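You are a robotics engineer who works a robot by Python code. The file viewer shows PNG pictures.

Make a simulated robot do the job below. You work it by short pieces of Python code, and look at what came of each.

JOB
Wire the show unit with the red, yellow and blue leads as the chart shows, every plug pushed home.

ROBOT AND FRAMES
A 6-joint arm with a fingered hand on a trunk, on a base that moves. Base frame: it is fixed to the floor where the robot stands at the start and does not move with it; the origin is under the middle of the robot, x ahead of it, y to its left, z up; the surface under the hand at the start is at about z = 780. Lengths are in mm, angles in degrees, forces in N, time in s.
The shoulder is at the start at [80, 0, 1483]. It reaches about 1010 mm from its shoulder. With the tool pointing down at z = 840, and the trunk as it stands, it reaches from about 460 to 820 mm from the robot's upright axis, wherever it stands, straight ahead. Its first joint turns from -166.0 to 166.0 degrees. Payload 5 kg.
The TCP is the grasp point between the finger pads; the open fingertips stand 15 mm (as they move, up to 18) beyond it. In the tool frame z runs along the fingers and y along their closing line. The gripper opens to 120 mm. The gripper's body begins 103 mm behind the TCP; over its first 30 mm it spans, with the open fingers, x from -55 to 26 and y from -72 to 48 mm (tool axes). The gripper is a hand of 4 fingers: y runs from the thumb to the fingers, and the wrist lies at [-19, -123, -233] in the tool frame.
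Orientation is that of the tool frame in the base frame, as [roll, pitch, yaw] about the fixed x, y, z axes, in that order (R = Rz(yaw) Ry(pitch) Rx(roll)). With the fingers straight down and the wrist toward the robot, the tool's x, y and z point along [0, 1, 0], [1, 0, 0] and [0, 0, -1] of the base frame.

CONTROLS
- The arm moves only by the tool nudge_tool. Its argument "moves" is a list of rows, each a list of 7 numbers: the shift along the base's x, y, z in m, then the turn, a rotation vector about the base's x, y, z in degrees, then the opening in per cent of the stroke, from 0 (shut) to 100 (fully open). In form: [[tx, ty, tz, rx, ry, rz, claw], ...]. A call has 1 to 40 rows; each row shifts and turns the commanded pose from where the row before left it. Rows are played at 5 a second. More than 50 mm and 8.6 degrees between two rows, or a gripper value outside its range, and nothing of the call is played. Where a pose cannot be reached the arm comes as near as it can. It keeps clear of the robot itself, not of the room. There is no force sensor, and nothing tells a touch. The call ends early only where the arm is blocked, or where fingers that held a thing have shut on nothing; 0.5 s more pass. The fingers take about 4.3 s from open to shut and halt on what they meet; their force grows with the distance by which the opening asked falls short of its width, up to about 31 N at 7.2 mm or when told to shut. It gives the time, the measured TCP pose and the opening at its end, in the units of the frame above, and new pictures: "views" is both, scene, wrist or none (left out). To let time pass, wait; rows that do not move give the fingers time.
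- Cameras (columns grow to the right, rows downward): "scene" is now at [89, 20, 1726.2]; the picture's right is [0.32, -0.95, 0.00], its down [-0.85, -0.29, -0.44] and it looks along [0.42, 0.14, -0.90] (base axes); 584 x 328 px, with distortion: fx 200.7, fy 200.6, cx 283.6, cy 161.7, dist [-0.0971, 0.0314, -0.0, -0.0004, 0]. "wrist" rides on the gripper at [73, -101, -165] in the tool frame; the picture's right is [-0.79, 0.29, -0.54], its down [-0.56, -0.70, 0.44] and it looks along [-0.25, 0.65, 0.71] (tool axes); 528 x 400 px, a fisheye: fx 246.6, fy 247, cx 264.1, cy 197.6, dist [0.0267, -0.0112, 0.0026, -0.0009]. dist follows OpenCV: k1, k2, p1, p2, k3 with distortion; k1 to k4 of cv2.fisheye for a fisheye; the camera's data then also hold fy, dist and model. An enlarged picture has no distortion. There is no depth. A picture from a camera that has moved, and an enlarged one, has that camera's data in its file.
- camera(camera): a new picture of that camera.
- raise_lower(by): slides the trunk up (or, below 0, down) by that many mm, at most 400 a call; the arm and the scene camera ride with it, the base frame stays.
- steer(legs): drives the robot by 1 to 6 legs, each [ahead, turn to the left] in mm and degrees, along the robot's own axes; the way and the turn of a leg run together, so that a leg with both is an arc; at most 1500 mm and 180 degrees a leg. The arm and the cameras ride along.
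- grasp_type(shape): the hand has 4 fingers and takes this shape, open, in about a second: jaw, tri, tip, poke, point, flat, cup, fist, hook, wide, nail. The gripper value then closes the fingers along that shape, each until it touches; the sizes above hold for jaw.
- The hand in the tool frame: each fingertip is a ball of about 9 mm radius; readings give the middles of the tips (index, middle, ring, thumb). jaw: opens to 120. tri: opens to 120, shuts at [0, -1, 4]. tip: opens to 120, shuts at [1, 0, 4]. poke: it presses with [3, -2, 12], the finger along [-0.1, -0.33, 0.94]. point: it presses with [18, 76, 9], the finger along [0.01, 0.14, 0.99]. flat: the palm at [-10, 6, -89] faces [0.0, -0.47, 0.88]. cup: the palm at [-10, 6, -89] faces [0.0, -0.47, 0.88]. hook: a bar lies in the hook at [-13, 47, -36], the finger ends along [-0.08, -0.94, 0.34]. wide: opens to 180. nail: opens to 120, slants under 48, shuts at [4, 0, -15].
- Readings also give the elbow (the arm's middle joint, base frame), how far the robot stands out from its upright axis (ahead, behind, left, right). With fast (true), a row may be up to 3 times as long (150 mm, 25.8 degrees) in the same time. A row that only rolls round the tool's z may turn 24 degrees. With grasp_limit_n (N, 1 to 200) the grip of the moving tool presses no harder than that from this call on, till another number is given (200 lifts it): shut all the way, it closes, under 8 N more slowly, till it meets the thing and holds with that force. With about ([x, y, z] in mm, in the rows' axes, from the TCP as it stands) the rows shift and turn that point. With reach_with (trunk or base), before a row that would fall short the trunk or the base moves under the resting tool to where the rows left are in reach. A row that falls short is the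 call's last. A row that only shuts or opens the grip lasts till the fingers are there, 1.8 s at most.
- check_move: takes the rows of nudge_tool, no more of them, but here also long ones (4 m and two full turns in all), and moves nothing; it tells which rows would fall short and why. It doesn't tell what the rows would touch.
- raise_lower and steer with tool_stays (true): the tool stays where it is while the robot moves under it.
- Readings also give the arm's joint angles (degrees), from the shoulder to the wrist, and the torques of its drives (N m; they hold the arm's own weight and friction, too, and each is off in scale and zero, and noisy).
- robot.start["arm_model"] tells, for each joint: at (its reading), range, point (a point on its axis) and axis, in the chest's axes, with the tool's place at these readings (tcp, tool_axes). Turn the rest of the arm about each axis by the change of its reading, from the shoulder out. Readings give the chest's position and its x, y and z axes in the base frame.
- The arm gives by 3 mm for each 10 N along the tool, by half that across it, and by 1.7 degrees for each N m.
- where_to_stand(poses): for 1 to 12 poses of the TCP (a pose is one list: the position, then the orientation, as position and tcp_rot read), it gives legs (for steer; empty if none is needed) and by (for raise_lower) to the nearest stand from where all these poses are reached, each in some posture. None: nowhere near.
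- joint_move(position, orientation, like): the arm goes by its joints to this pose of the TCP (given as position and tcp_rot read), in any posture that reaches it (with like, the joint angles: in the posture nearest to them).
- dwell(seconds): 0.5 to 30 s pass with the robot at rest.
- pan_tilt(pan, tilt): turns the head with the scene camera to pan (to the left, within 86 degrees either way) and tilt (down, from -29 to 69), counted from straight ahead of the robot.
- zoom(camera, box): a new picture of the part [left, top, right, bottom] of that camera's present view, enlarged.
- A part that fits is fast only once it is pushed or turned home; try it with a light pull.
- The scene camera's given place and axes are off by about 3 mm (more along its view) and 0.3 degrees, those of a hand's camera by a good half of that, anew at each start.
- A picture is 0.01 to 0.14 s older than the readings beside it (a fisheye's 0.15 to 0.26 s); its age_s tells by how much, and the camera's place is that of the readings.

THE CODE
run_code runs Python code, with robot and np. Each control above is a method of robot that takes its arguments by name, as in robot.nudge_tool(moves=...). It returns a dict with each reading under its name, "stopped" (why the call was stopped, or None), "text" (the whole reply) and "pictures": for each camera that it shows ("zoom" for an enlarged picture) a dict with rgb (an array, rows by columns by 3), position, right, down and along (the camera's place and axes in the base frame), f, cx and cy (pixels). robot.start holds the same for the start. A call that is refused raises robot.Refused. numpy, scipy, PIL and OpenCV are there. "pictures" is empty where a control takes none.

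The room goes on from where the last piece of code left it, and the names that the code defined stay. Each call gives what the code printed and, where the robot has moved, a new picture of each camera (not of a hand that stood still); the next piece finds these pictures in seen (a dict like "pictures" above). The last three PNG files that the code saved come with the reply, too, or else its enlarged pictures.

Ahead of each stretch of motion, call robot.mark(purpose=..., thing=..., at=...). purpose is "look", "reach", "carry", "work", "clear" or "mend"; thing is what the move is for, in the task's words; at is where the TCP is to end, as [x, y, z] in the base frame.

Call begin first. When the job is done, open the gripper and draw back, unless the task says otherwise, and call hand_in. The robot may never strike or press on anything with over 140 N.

Request:
begin()

```text
The code runs in /workdir/runs/start0.
clock: 0.0
position: [451.7, 362.0, 1026.0]
tcp_rot: [179.9, 0.0, 89.9]
opening: 119.4
shape: jaw
fingertips: [[7.6, 68.1, 3.8], [-13.7, 69.5, 5.4], [-36.5, 68.0, -0.2], [0.0, -68.9, 2.0]]
joint angles: [-54.0, 12.0, 0.0, 113.3, -29.6, -99.9, 42.1]
joint torques: [-0.17, 16.54, -1.56, 9.21, -0.83, 1.26, -0.26]
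elbow: [154.9, 98.9, 1093.7]
trunk travel left (down, up): [-762.0, 78.0]
robot x, y, heading: [1.7, -1.5, -0.0]
stands out: [543.0, 296.0, 452.0, 338.0]
chest position: [-0.7, 0.2, 1482.5]
chest axes: [[1.0, 0.0, 0.0], [0.0, 1.0, -0.0001], [0.0, 0.0001, 1.0]]
head pan, tilt: [18.6, 63.8]
at 0 s; pictures: scene, wrist
```

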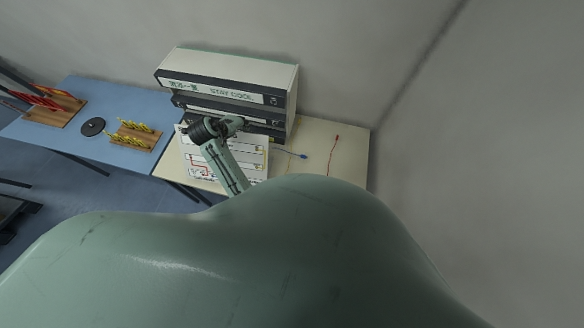

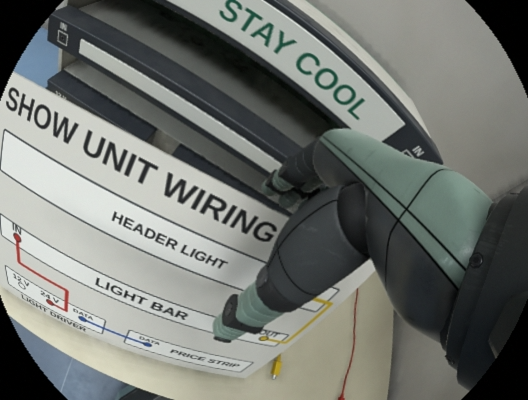

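```python
import json
print({k:(v if k!='pictures' else None) for k,v in robot.start.items()})
for k,p in robot.start['pictures'].items():
    print(k,{a:b for a,b in p.items() if a!='rgb'})
from PIL import Image
r=robot.zoom(camera='scene',box=[140,30,380,200])
print(r['text'])
r=robot.zoom(camera='scene',box=[165,110,285,195])
r=robot.zoom(camera='scene',box=[255,110,375,195])
```

```text
{'stopped': None, 'text': 'clock: 0.0\nposition: [451.7, 362.0, 1026.0]\ntcp_rot: [179.9, 0.0, 89.9]\nopening: 119.4\nshape: jaw\nfingertips: [[7.6, 68.1, 3.8], [-13.7, 69.5, 5.4], [-36.5, 68.0, -0.2], [0.0, -68.9, 2.0]]\njoint angles: [-54.0, 12.0, 0.0, 113.3, -29.6, -99.9, 42.1]\njoint torques: [-0.17, 16.54, -1.56, 9.21, -0.83, 1.26, -0.26]\nelbow: [154.9, 98.9, 1093.7]\ntrunk travel left (down, up): [-762.0, 78.0]\nrobot x, y, heading: [1.7, -1.5, -0.0]\nstands out: [543.0, 296.0, 452.0, 338.0]\nchest position: [-0.7, 0.2, 1482.5]\nchest axes: [[1.0, 0.0, 0.0], [0.0, 1.0, -0.0001], [0.0, 0.0001, 1.0]]\nhead pan, tilt: [18.6, 63.8]', 'clock': 0.0, 'position': [451.7, 362.0, 1026.0], 'tcp_rot': [179.9, 0.0, 89.9], 'opening': 119.4, 'shape': 'jaw', 'fingertips': [[7.6, 68.1, 3.8], [-13.7, 69.5, 5.4], [-36.5, 68.0, -0.2], [0.0, -68.9, 2.0]], 'joint angles': [-54.0, 12.0, 0.0, 113.3, -29.6, -99.9, 42.1], 'joint torques': [-0.17, 16.54, -1.56, 9.21, -0.83, 1.26, -0.26], 'elbow': [154.9, 98.9, 1093.7], 'trunk travel left (down, up)': [-762.0, 78.0], 'robot x, y, heading': [1.7, -1.5, -0.0], 'stands out': [543.0, 296.0, 452.0, 338.0], 'chest position': [-0.7, 0.2, 1482.5], 'chest axes': [[1.0, 0.0, 0.0], [0.0, 1.0, -0.0001], [0.0, 0.0001, 1.0]], 'head pan, tilt': [18.6, 63.8], 'pictures': None, 'arm_model': {'at': [-53.98, 11.98, 0.0, 113.33, -29.6, -99.94, 42.1], 'range': [[-164.0, 164.0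], [-66.0, 124.0], [0.0, 0.0], [2.0, 147.0], [-164.0, 164.0], [-115.0, 115.0], [-172.0, 172.0]], 'point': [[79.9, -0.2, 105.1], [79.9, -0.2, 0.1], [94.9, 20.3, -119.4], [151.9, 98.8, -390.1], [217.3, 188.7, -358.8], [328.2, 341.2, -225.3], [370.3, 341.3, -281.2]], 'axis': [[0.0, 0.0001, -1.0], [0.8088, -0.5881, 0.0], [0.0, 0.0, 0.0], [0.8088, -0.5881, 0.0], [0.4799, 0.66, 0.578], [0.5354, -0.7423, 0.403], [0.6018, 0.0004, -0.7986]], 'slides': [False, False, False, False, False, False, False], 'tcp': [451.1, 360.8, -458.2], 'tool_axes': [[0.0001, 1.0, 0.0006], [1.0, -0.0001, 0.0], [0.0, 0.0006, -1.0]]}}
scene {'position': array([  89. ,   20. , 1726.2]), 'right': array([ 3.198e-01, -9.475e-01,  1.000e-04]), 'down': array([-0.8502, -0.287 , -0.4413]), 'along': array([ 0.4181,  0.141 , -0.8974]), 'f': 200.7, 'cx': 283.6, 'cy': 161.7, 'fy': 200.6, 'dist': array([-0.0971,  0.0314, -0.    , -0.0004,  0.    ]), 'model': 'radial', 'age_s': 0.052}
wrist {'position': array([ 350.8,  433.3, 1189.9]), 'right': array([ 0.2889, -0.7899,  0.5409]), 'down': array([-0.7003, -0.5596, -0.4432]), 'along': array([ 0.6529, -0.2508, -0.7148]), 'f': 246.6, 'cx': 264.1, 'cy': 197.6, 'fy': 247.0, 'dist': array([ 0.0267, -0.0112,  0.0026, -0.0009]), 'model': 'fisheye', 'age_s': 0.197}
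1.80 times; it has an f, cx and cy of its own
at 0 s; pictures: 002_zoom.png, 003_zoom.png, 004_zoom.png
```

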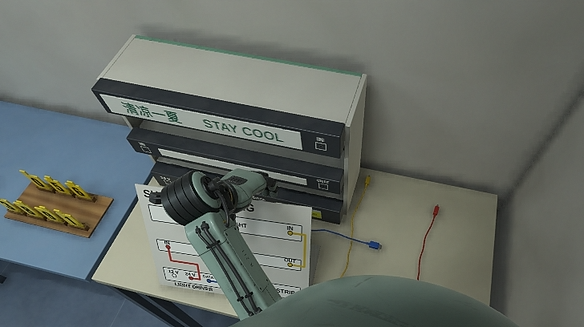

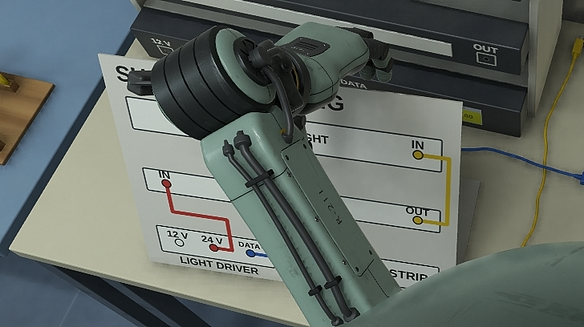

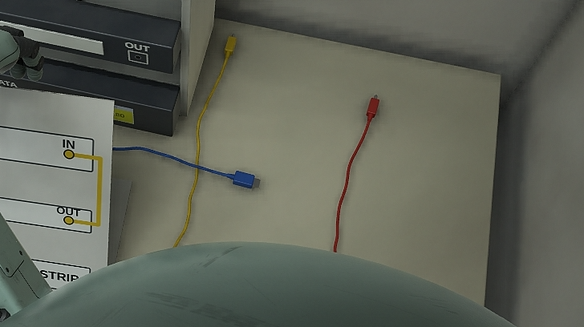

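```python
r=robot.zoom(camera='wrist',box=[0,180,300,400]); print(r['text'])
r=robot.zoom(camera='wrist',box=[20,0,280,200])
r=robot.zoom(camera='wrist',box=[220,250,420,400])
print({a:b for a,b in r['pictures']['zoom'].items() if a!='rgb'}, r['pictures']['zoom']['rgb'].shape)
```

```text
0.92 times; it has an f, cx and cy of its own
{'position': array([ 350.8,  433.3, 1189.9]), 'right': array([ 0.2889, -0.7899,  0.5409]), 'down': array([-0.7003, -0.5596, -0.4432]), 'along': array([ 0.6529, -0.2508, -0.7148]), 'f': 432.7, 'cx': 100.2, 'cy': -60.4, 'age_s': 0.197} (528, 528, 3)
at 0 s; pictures: 005_zoom.png, 006_zoom.png, 007_zoom.png
```

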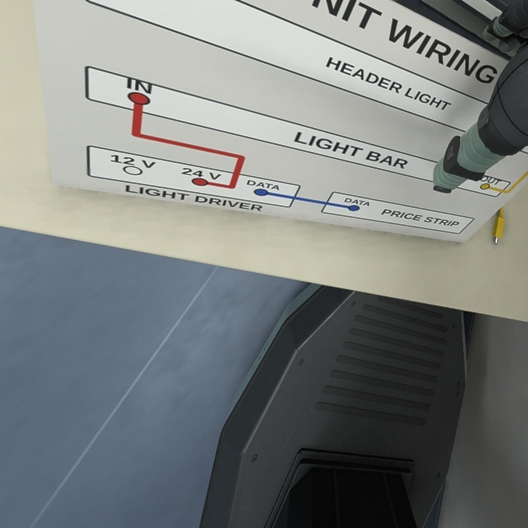

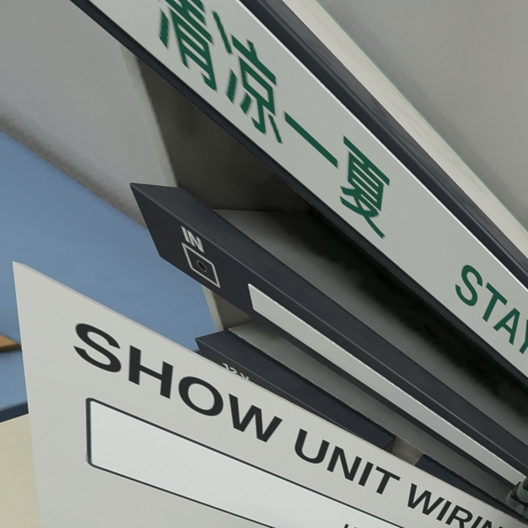

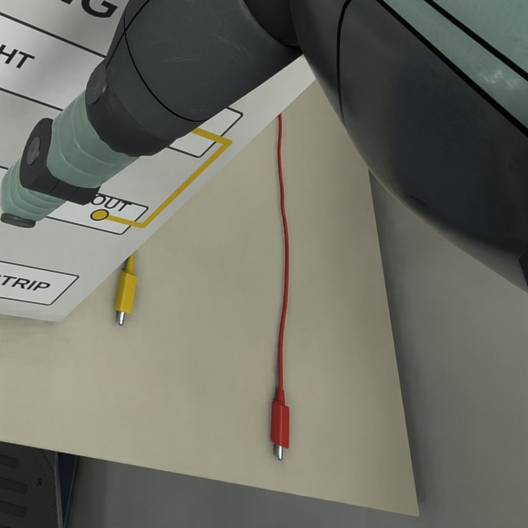

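```python
import cv2
from scipy.spatial.transform import Rotation as Rot
np.set_printoptions(precision=1,suppress=True,linewidth=150)
def ray(p,u,v):
    fy=p.get('fy',p['f'])
    K=np.array([[p['f'],0,p['cx']],[0,fy,p['cy']],[0,0,1.]])
    pt=np.array([[[u,v]]],float)
    if p.get('model')=='fisheye':
        x,y=cv2.fisheye.undistortPoints(pt,K,np.array(p['dist']))[0,0]
    elif p.get('model')=='radial':
        x,y=cv2.undistortPoints(pt,K,np.array(p['dist']))[0,0]
    else:
        x,y=(u-p['cx'])/p['f'],(v-p['cy'])/fy
    d=x*np.array(p['right'])+y*np.array(p['down'])+np.array(p['along'])
    return np.array(p['position'],float),d/np.linalg.norm(d)
def onz(p,u,v,z):
    o,d=ray(p,u,v); return o+d*(z-o[2])/d[2]
def onplane(p,u,v,p0,n):
    o,d=ray(p,u,v); return o+d*np.dot(np.array(p0)-o,n)/np.dot(d,n)
def tri(*obs):
    A=np.zeros((3,3));b=np.zeros(3);rs=[]
    for p,u,v in obs:
        o,d=ray(p,u,v);M=np.eye(3)-np.outer(d,d);A+=M;b+=M@o;rs.append((o,M))
    X=np.linalg.solve(A,b)
    return X,np.array([np.linalg.norm(M@(X-o)) for o,M in rs])
def proj(p,X):
    X=np.atleast_2d(np.array(X,float))-np.array(p['position'])
    c=np.stack([X@np.array(p['right']),X@np.array(p['down']),X@np.array(p['along'])],1)
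    fy=p.get('fy',p['f'])
    K=np.array([[p['f'],0,p['cx']],[0,fy,p['cy']],[0,0,1.]])
    if p.get('model')=='fisheye':
        return cv2.fisheye.projectPoints(c[None],np.zeros(3),np.zeros(3),K,np.array(p['dist']))[0][0]
    if p.get('model')=='radial':
        return cv2.projectPoints(c,np.zeros(3),np.zeros(3),K,np.array(p['dist']))[0][:,0]
    return np.stack([p['f']*c[:,0]/c[:,2]+p['cx'],fy*c[:,1]/c[:,2]+p['cy']],1)
def Z(cam,box): return robot.zoom(camera=cam,box=[int(round(b)) for b in box])['pictures']['zoom']
def save(p,name,s=2,grid=50):
    im=cv2.resize(np.ascontiguousarray(p['rgb']),None,fx=s,fy=s,interpolation=cv2.INTER_CUBIC)
    h,w=p['rgb'].shape[:2]
    if grid:
        for u in range(0,w,grid):
            x=int((u+.5)*s); cv2.line(im,(x,0),(x,8),(255,0,255),1); cv2.putText(im,str(u),(x+2,20),0,.4,(255,0,255),1)
            for v in range(0,h,grid):
                cv2.circle(im,(x,int((v+.5)*s)),1,(255,0,255),-1)
        for v in range(0,h,grid):
            y=int((v+.5)*s); cv2.line(im,(0,y),(8,y),(255,0,255),1); cv2.putText(im,str(v),(10,y+4),0,.4,(255,0,255),1)
    Image.fromarray(im).save(name)
S0=robot.start['pictures']['scene'];W0=robot.start['pictures']['wrist']
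sA=Z('scene',[145,55,245,125]); sB=Z('scene',[230,80,330,150]); sC=Z('scene',[165,110,285,195])
save(sA,'a.png');save(sB,'b.png');save(W0,'c.png')
```

```text
at 0 s; pictures: a.png, b.png, c.png
```

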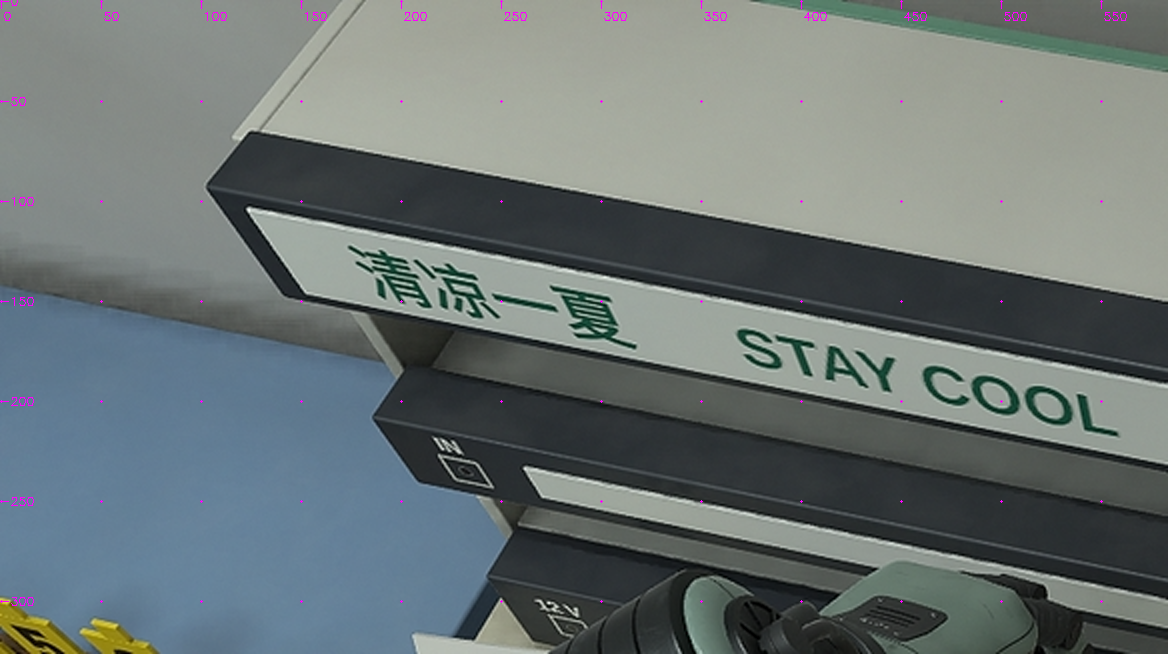

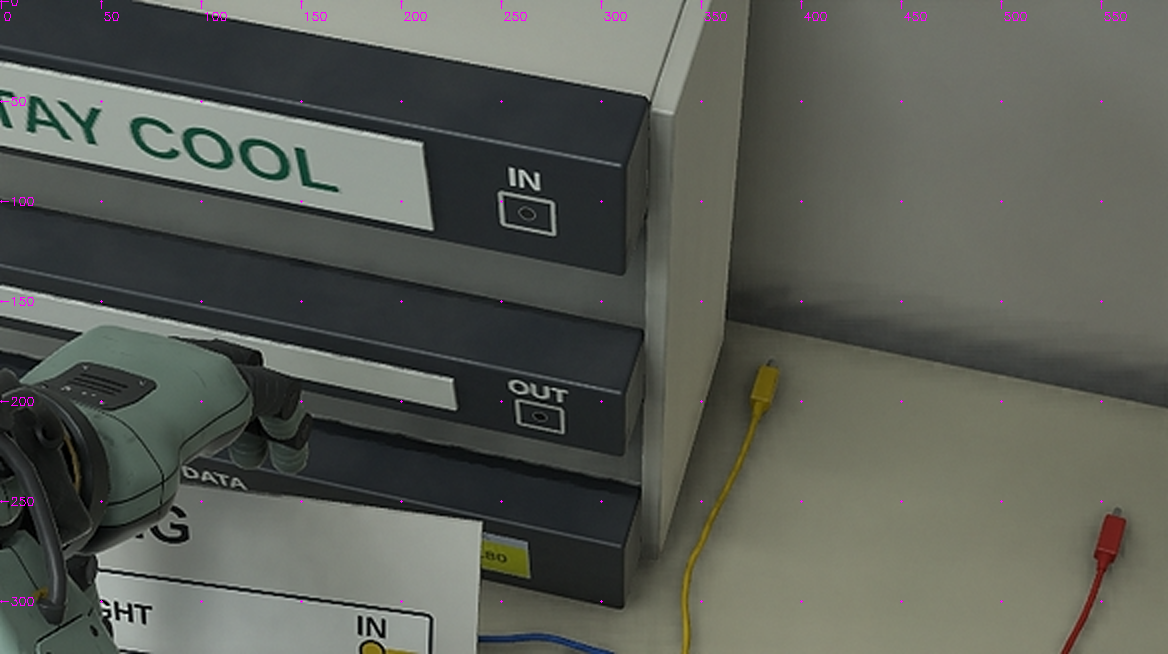

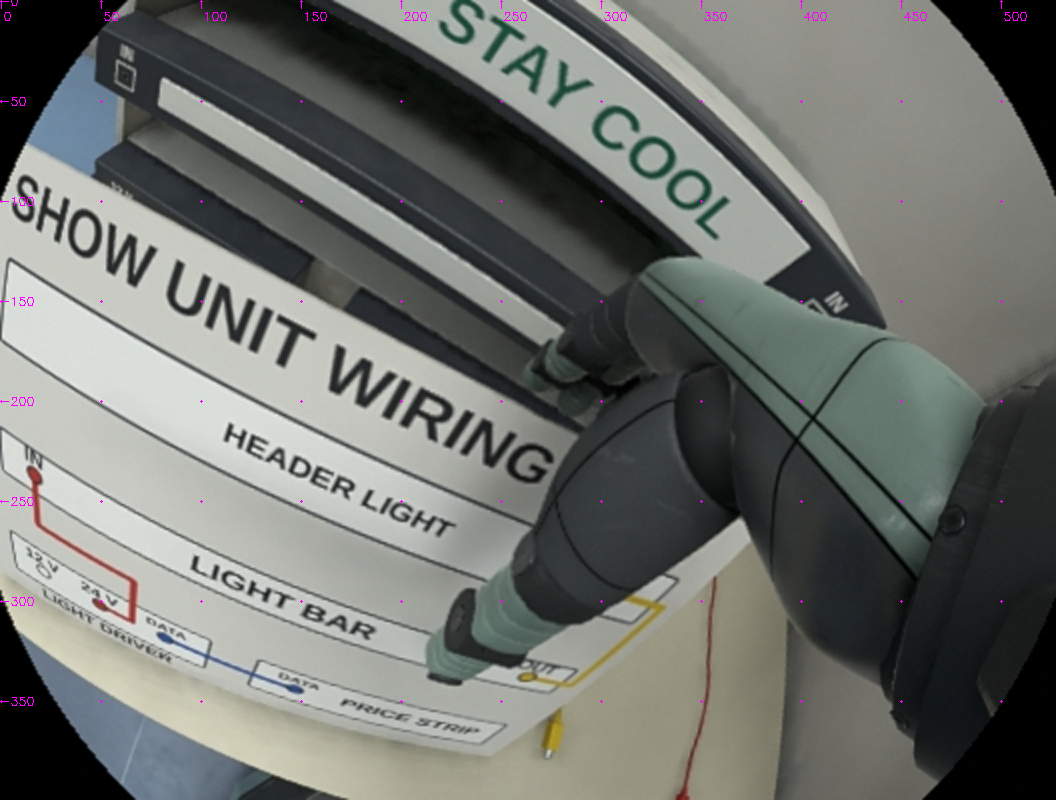

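```python
wA=Z('wrist',[0,180,300,400]); wB=Z('wrist',[20,0,280,200]); wC=Z('wrist',[220,250,420,400])
sD=Z('scene',[255,110,375,195])
print('LB IN',tri((sA,233,235),(wB,201,266)))
print('LB top left corner',tri((sA,186,208),(wB,130,184)))
print('chart TL',tri((sC,98,54),(wB,13,262)))
print('chart BL',tri((sC,151,261),(wA,57,185)))
print('chart red IN',tri((sC,166,183),(wA,139,98)))
print('chart 24',tri((sC,214,248),(wA,200,182)))
print('chart OUT',tri((sC,418,220),(wC,99,215)))
print('hdr IN label',tri((sB,262,89),(W0,418,151)))
print('driver TL', tri((sA,244,288),(wB,195,340)))
for n,(u,v) in dict(y1=(230,45),r1=(373,107),b1=(243,180),tabFR=(501,74),tabR=(485,300),unitFR=(187,116),unitBR=(214,20)).items(): print(n,onz(sD,u,v,785))
for n,(u,v) in dict(y2=(126,292),r2=(280,424),tabNR=(418,516),chartBR=(62,321),tabN=(0,442)).items(): print(n,onz(wC,u,v,785))
print('tabNL',onz(sC,9,250,780))
```

```text
LB IN (array([572.9, 733. , 975.1]), array([0.5, 0.5]))
LB top left corner (array([ 574.7,  779.6, 1000.5]), array([0.4, 0.4]))
chart TL (array([ 423.9,  623.5, 1056.5]), array([1.6, 1.6]))
chart BL (array([282.4, 615.5, 775. ]), array([1., 1.]))
chart red IN (array([358.3, 582.2, 888.3]), array([0.9, 0.9]))
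chart 24 (array([318.5, 524. , 809.1]), array([0.5, 0.5]))
chart OUT (array([410.2, 256.7, 897.8]), array([1., 1.]))
hdr IN label (array([ 623.6,  243.7, 1127.2]), array([1.8, 1.8]))
driver TL (array([562.6, 761.2, 882.8]), array([0.2, 0.2]))
y1 [809.2 164.8 785. ]
r1 [767.9 -68.5 785. ]
b1 [589.   79.9 785. ]
tabFR [ 888.4 -240.   785. ]
tabR [ 520.1 -269.   785. ]
unitFR [664.8 187.7 785. ]
unitBR [848.  202.7 785. ]
y2 [389.5 140.9 785. ]
r2 [346.3 -61.6 785. ]
tabNR [ 320.6 -269.7  785. ]
chartBR [354.4 196.5 785. ]
tabN [282.9 218.8 785. ]
tabNL [233.7 804.  780. ]
at 0 s; pictures: 012_zoom.png, 013_zoom.png, 014_zoom.png
```

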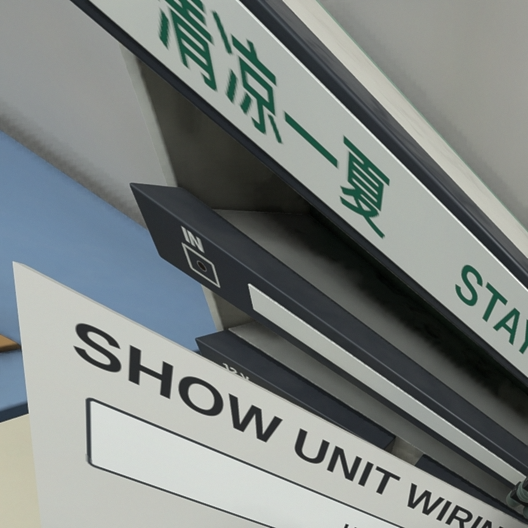

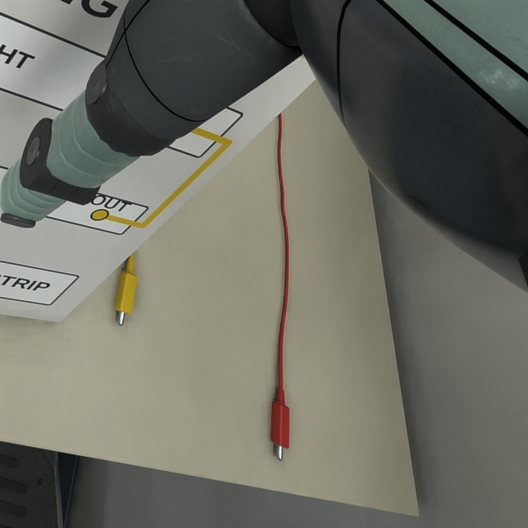

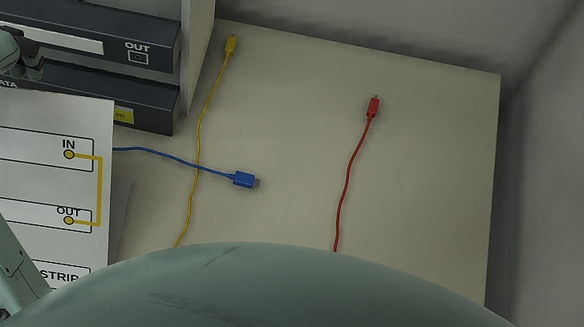

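```python
sE=Z('scene',[250,125,310,185]); sF=Z('scene',[285,145,320,168]); wD=Z('wrist',[255,345,365,400])
save(sE,'a.png');save(sF,'b.png');save(wD,'c.png')
print('chart TR',onz(sB,240.5,260,1056), 'TL',onz(sA,206,316,1056))
print('foot',onz(sD,132,182,780))
```

```text
chart TR [ 493.4  219.2 1056. ] TL [ 424.1  625.4 1056. ]
foot [538.4 228.2 780. ]
at 0 s; pictures: a.png, b.png, c.png
```

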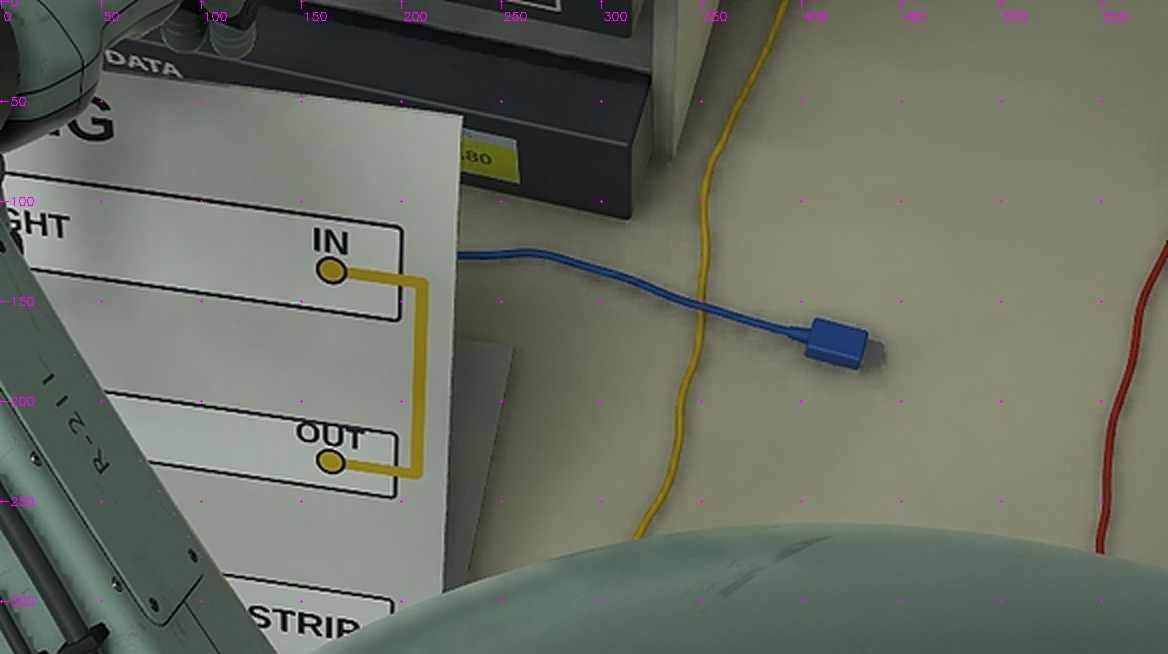

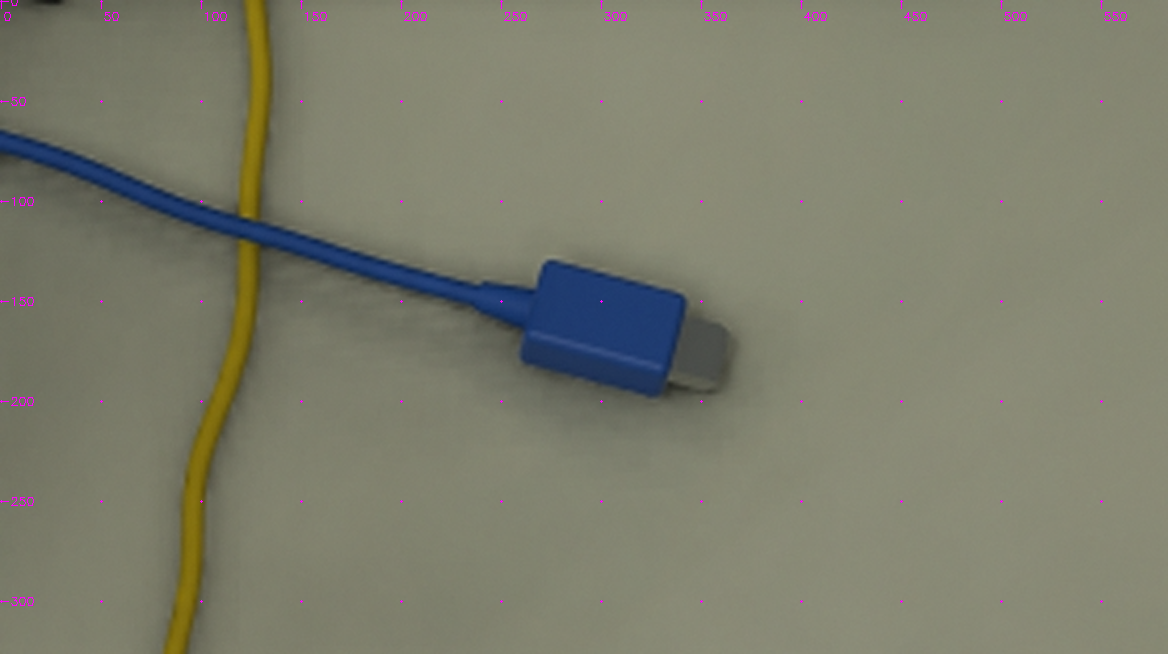

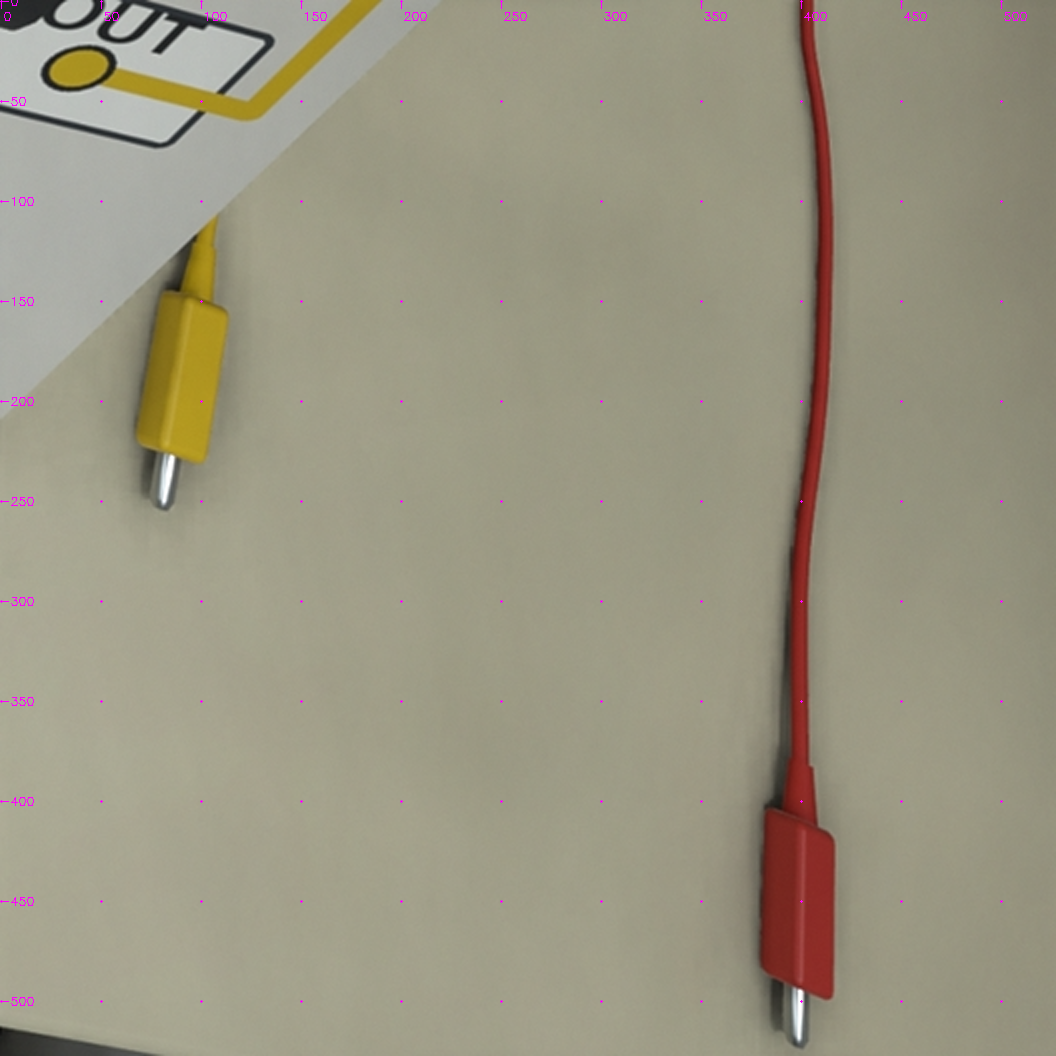

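```python
sG=Z('scene',[320,20,500,200]); sH=Z('scene',[0,60,200,230]); 
save(sG,'a.png');save(sH,'b.png');save(S0,'c.png')
for u,v in [(380,121),(420,62),(462,3)]:
    o,d=ray(S0,u,v); print(np.degrees(np.arctan2(d[1],d[0])), o+d*(920-o[0])/d[0])
```

```text
-19.488983901910526 [ 920.  -274.1  837.1]
-19.633636878336844 [ 920.  -276.5 1223.1]
-19.863798150237077 [ 920.  -280.2 1429. ]
at 0 s; pictures: a.png, b.png, c.png
```

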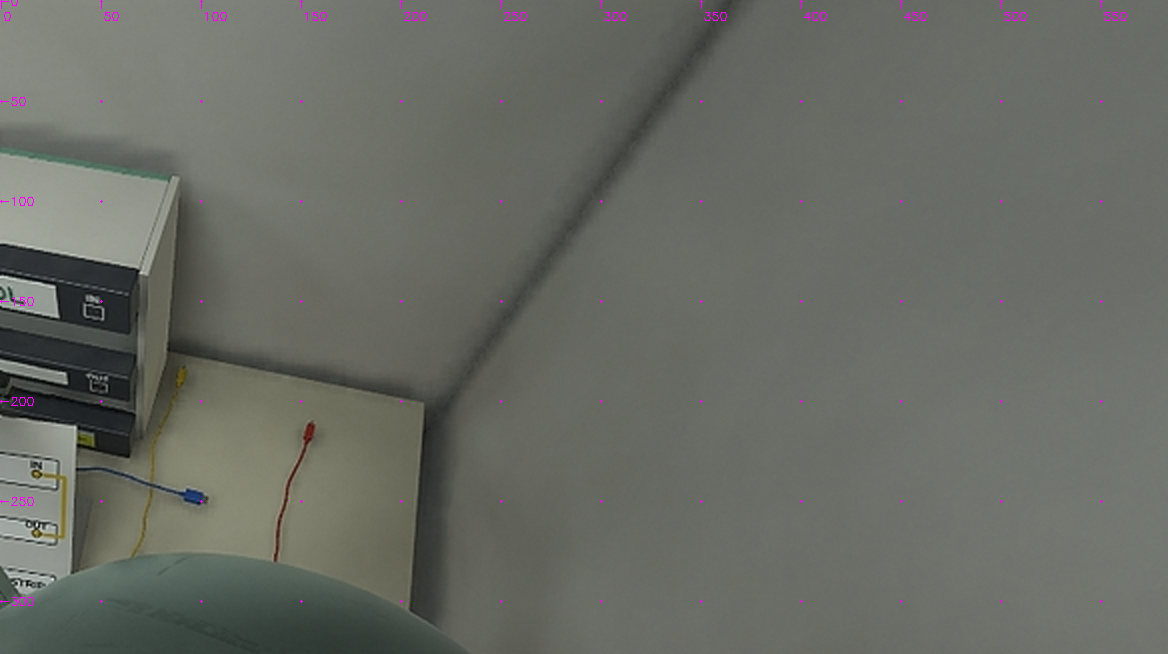

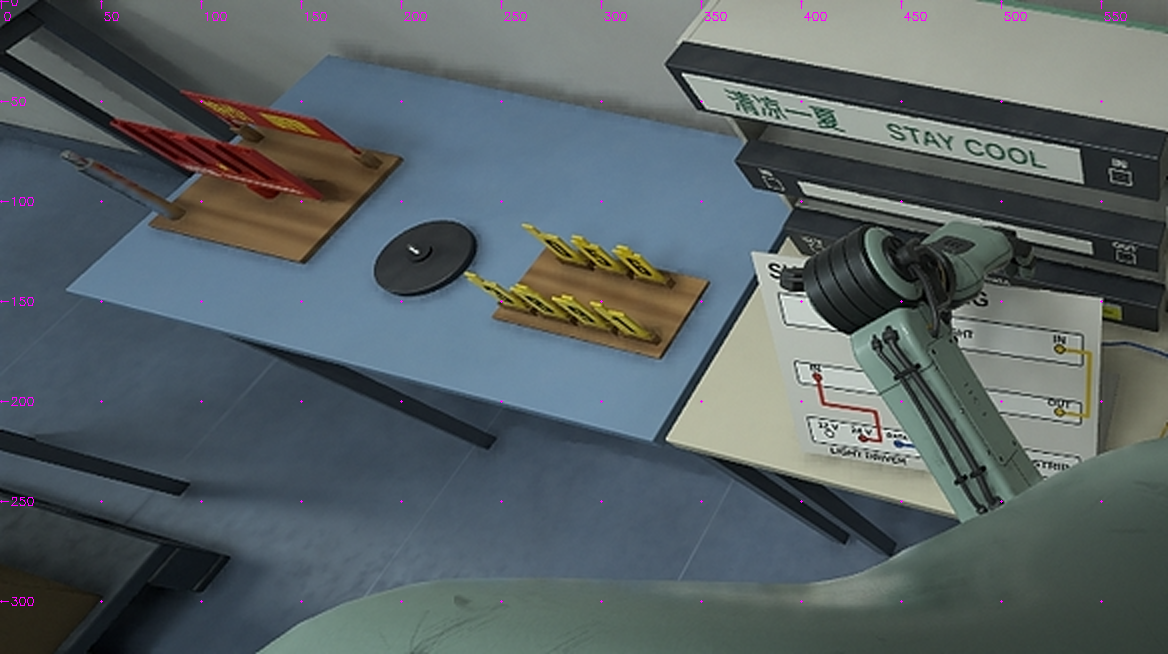

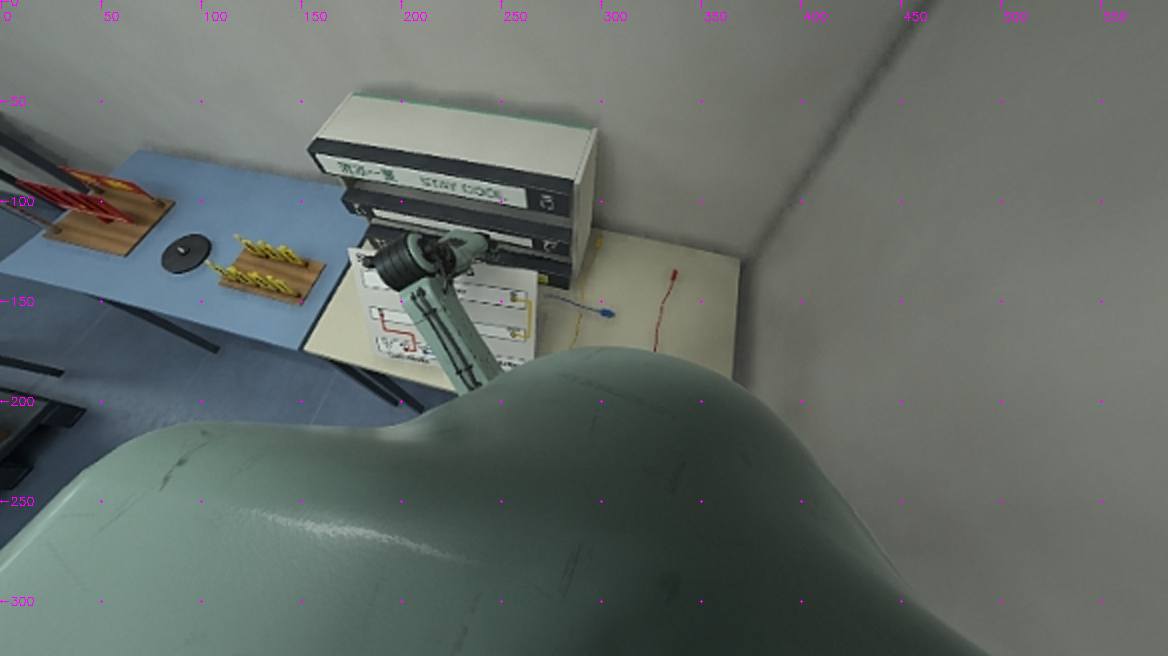

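```python
from scipy.optimize import least_squares
AM=robot.start['arm_model']
q0=np.array(AM['at']);PT=np.array(AM['point']);AX=np.array(AM['axis']);RG=np.array(AM['range'])
R0=np.array(AM['tool_axes']).T;T0=np.array(AM['tcp'])
IDX=[0,1,3,4,5,6]
def rod(a,th):
    a=np.array(a,float);a=a/np.linalg.norm(a);K=np.array([[0,-a[2],a[1]],[a[2],0,-a[0]],[-a[1],a[0],0]])
    th=np.radians(th);return np.eye(3)+np.sin(th)*K+(1-np.cos(th))*K@K
def fk(q):
    R=np.eye(3);t=np.zeros(3);pts={}
    for i in IDX:
        pts[i]=(R@PT[i]+t,R@AX[i])
        Ri=rod(AX[i],q[i]-q0[i]); ti=PT[i]-Ri@PT[i]
        t=R@ti+t;R=R@Ri
    return R@T0+t,R@R0,pts
def ik(p,R,chest,head=0,seed=None):
    C=rod([0,0,1],head);pl=C.T@(np.array(p)-np.array(chest));Rl=C.T@R
    best=None
    seeds=[seed] if seed is not None else [q0,[0,30,0,60,0,-30,0],[0,30,0,60,60,-60,-90],[0,30,0,60,-60,-60,90],[0,30,0,60,120,60,-90],[0,30,0,60,-120,60,90]]
    out=[]
    for s in seeds:
        def f(x):
            q=np.zeros(7);q[IDX]=x;a,b,_=fk(q)
            return np.r_[a-pl,200*Rot.from_matrix(b@Rl.T).as_rotvec()]
        x0=np.clip(np.array(s,float)[IDX],RG[IDX,0]+.1,RG[IDX,1]-.1)
        r=least_squares(f,x0,bounds=(RG[IDX,0],RG[IDX,1]),max_nfev=60)
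        q=np.zeros(7);q[IDX]=r.x;e=np.linalg.norm(r.fun)
        if not any(np.abs(q-o[0]).max()<2 for o in out): out.append((q,e))
    out.sort(key=lambda o:round(o[1],0))
    return out
def Rof(r): return Rot.from_euler('xyz',r['tcp_rot'],degrees=True).as_matrix()
# chart plane
cp=np.array([[423.9,623.5,1056.5],[282.4,615.5,775.],[358.3,582.2,888.3],[318.5,524.,809.1],[410.2,256.7,897.8],[493.4,219.2,1056.],onz(wC,62,321,779)])
c=cp.mean(0);n=np.linalg.svd(cp-c)[2][2];n*=np.sign(n[0]);print(c,np.round(n,3).tolist(),(cp-c)@n)
print('yaw',np.degrees(np.arctan2(n[1],n[0])),'tilt',np.degrees(np.arcsin(-n[2])))
for nm,(p,u,v) in dict(TL=(sA,206,316),TLw=(wB,13,262),TR=(sB,240.5,260),BL=(sC,151,261),BLw=(wA,57,185),BR=(wC,62,321),BRw=(wA,462,240)).items(): print(nm,onplane(p,u,v,c,n))
for z in (50,200,300):
    print(z,[onz(wA,u,v,z)[:2] for u,v in [(172,527),(189,438),(264,320),(312,285),(466,315),(465,383),(418,527)]])
for tilt in (0,10,20,27):
    R=rod([0,0,1],9.7)@rod([0,1,0],tilt)@np.array([[0,1,0],[1,0,0],[0,0,-1.]]).T
    print(tilt,ik([446,420,1030],R,[0,0,1555])[:2])
```

```text
[377.3 430.6 894.5] [0.882, 0.144, -0.449] [-3.9 -3.5  7.8 -0.1  2.6 -0.5 -2.4]
yaw 9.250791189266156 tilt 26.67768085935863
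TL [ 425.7  628.2 1052.8]
TLw [ 426.8  627.  1054.6]
TR [ 493.7  219.4 1055.5]
BL [283.7 617.4 770.4]
BLw [280.3 621.  764.9]
BR [354.5 189.2 772.4]
BRw [355.1 198.2 776.6]
50 [array([-238. ,  265.1]), array([-141.5,  332. ]), array([ 39.4, 327.9]), array([124.4, 258.3]), array([ 161.6, -322. ]), array([  10.8, -381.6]), array([-231.5, -325.5])]
200 [array([-160.5,  287.2]), array([-76.7, 345.3]), array([ 80.4, 341.8]), array([154.2, 281.3]), array([ 186.5, -222.6]), array([  55.6, -274.4]), array([-154.9, -225.6])]
300 [array([-108.9,  302. ]), array([-33.5, 354.2]), array([107.7, 351. ]), array([174. , 296.7]), array([ 203.1, -156.3]), array([  85.4, -202.9]), array([-103.8, -159.1])]
0 [(array([-56.9,  12.5,   0. , 100.4, -26.3, -86.3,  42.6]), np.float64(1.295631666591693e-13)), (array([ -56.9,   12.5,    0. ,  100.4,  153.7,   86.2, -137.4]), np.float64(8.698375099773567e-14))]
10 [(array([-53.2,  17.2,   0. ,  96.8, -18.2, -93.6,  39. ]), np.float64(2.376871794491675e-13)), (array([ -53.2,   17.3,    0. ,   96.7,  161.7,   93.5, -140.9]), np.float64(2.1862936614159755e-13))]
20 [(array([-49.8,  22.2,   0. ,  91. , -11. , -99.8,  36.9]), np.float64(1.317932502034947e-13)), (array([ -52.1,   22.2,    0. ,   90.8,  164. ,  100. , -141.7]), np.float64(15.284183658925109))]
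27 [(array([ -47.6,   25.7,    0. ,   85.7,   -6.3, -103.4,   36. ]), np.float64(2.5457611924022593e-13)), (array([ -52. ,   25.7,    0. ,   85.7,  164. ,  103.8, -141.9]), np.float64(30.796555129953223))]
at 0 s; pictures: none, as the robot has not moved
```

```python
from scipy.spatial.transform import Slerp
RD=np.array([[0,1,0],[1,0,0],[0,0,-1.]]).T
st=dict(p=np.array(robot.start['position'],float),R=Rof(robot.start),claw=100.,r=robot.start)
def rv(R): return np.degrees(Rot.from_matrix(R).as_rotvec())
def plan(wps,step=35,astep=7.5,smooth=True,ease=True,p0=None,Rs=None,c0=None):
    P=[st['p'] if p0 is None else p0];RR=[st['R'] if Rs is None else Rs];Cc=[st['claw'] if c0 is None else c0]
    for w in wps:
        P.append(np.array(w[0],float));RR.append(w[1] if len(w)>1 and w[1] is not None else RR[-1]);Cc.append(w[2] if len(w)>2 and w[2] is not None else Cc[-1])
    L=[max(np.linalg.norm(P[i+1]-P[i])/(wps[i][3] if len(wps[i])>3 else step),np.linalg.norm(rv(RR[i+1]@RR[i].T))/astep,1e-3) for i in range(len(wps))]
    S=np.r_[0,np.cumsum(L)];n=max(1,int(np.ceil(S[-1]-1e-6)))
    w=np.ones(n)
    if ease and n>=3: w=np.r_[.35,.7,np.ones(n-2),.7,.35]
    s=np.minimum(np.cumsum(w)/w.sum()*S[-1],S[-1]);s[-1]=S[-1]
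    sl=Slerp(S,Rot.from_matrix(np.array(RR)));P=np.array(P)
    return [(np.array([np.interp(x,S,P[:,k]) for k in range(3)]),sl(x).as_matrix(),float(np.interp(x,S,Cc))) for x in s]
def rows_of(path):
    rows=[];p,R=st['p'],st['R']
    for a,b,c in path:
        rows.append([*map(float,(a-p)/1000),*map(float,rv(b@R.T)),float(np.clip(c,0,100))]);p,R=a,b
    return rows
def rep(r):
    st['r']=r
    print('t',r['clock'],'stop',r['stopped'],'pos',r['position'],'err',np.array(r['position'])-st['p'],'rerr',rv(Rof(r)@st['R'].T),'open',r['opening'])
    print(' q',r['joint angles'],'tq',r['joint torques']);print(' tips',r['fingertips'],'chest',r['chest position'],'base',r['robot x, y, heading'])
def go(wps,step=35,astep=7.5,ease=True,hold=0,**kw):
    path=plan(wps,step,astep,ease=ease);rows=rows_of(path)
    rows+=[[0,0,0,0,0,0,rows[-1][6]]]*hold
    r=robot.nudge_tool(moves=rows,**kw)
    st['p'],st['R'],st['claw']=path[-1];rep(r)
    if r['stopped']: print(r['text'])
    return r
def sync(r): st['p']=np.array(r['position'],float);st['R']=Rof(r);st['r']=r
Rch=rod([0,0,1],9.5)@rod([0,1,0],20)@RD;Pch=np.array([443.,422,1022])
print(ik(Pch,Rch,[0,0,1483],seed=q0))
print(ik([505,-165,1022],rod([0,0,1],85.5)@Rch,[0,0,1555],seed=[10,30,0,80,50,-90,-60]))
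print(robot.check_move(moves=rows_of(plan([(Pch,Rch,25),(Pch+[0,0,12],Rch,25)])))['text'])
robot.mark(purpose='reach',thing='chart, which stands in front of the sockets',at=Pch.tolist())
r=go([(Pch,Rch,25)],step=15,astep=5,hold=1)
```

```text
[(array([ -50.2,   25.4,    0. ,   97.2,  -11.7, -109.2,   35.5]), np.float64(1.539976069691701e-12))]
[(array([  23.8,   15. ,    0. ,   98.2,   16.9, -115. , -110.7]), np.float64(24.652227249072304))]
every row is in reach
fingertips at the last pose, as now bent (base frame): [[503.0, 439.0, 1005.0], [507.0, 418.0, 1004.0], [512.0, 396.0, 1009.0], [378.0, 410.0, 1054.0]]
t 2.1 stop None pos [442.0, 419.8, 1020.7] err [-1.  -2.2 -1.3] rerr [-0.   0.1  0.1] open 32.6
 q [-50.2, 25.3, 0.0, 97.4, -11.5, -109.2, 35.5] tq [0.41, 21.51, -1.51, 9.15, -0.27, 0.84, -0.24]
 tips [[8.4, 24.4, 4.9], [-14.4, 24.5, 4.5], [-35.0, 25.1, 0.5], [0.2, -26.9, 5.1]] chest [-0.6, 0.2, 1482.5] base [1.7, -1.5, -0.0]
at 2 s; pictures: scene, wrist
```

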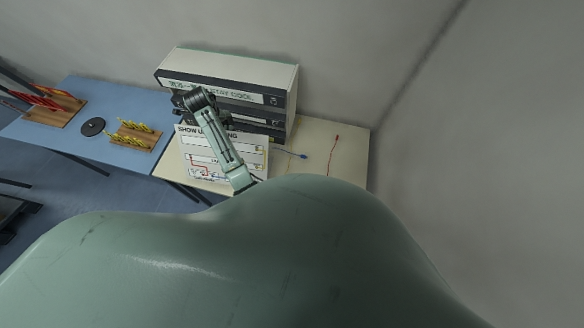

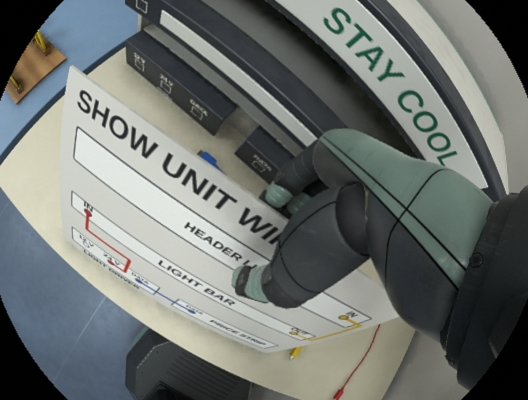

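```python
W1=seen['wrist'];S1=seen['scene']
w1a=Z('wrist',[115,30,235,150]);w1b=Z('wrist',[185,110,295,220]);s1a=Z('scene',[160,70,300,190])
save(w1a,'a.png');save(w1b,'b.png');save(s1a,'c.png')
```

```text
at 2 s; pictures: a.png, b.png, c.png
```

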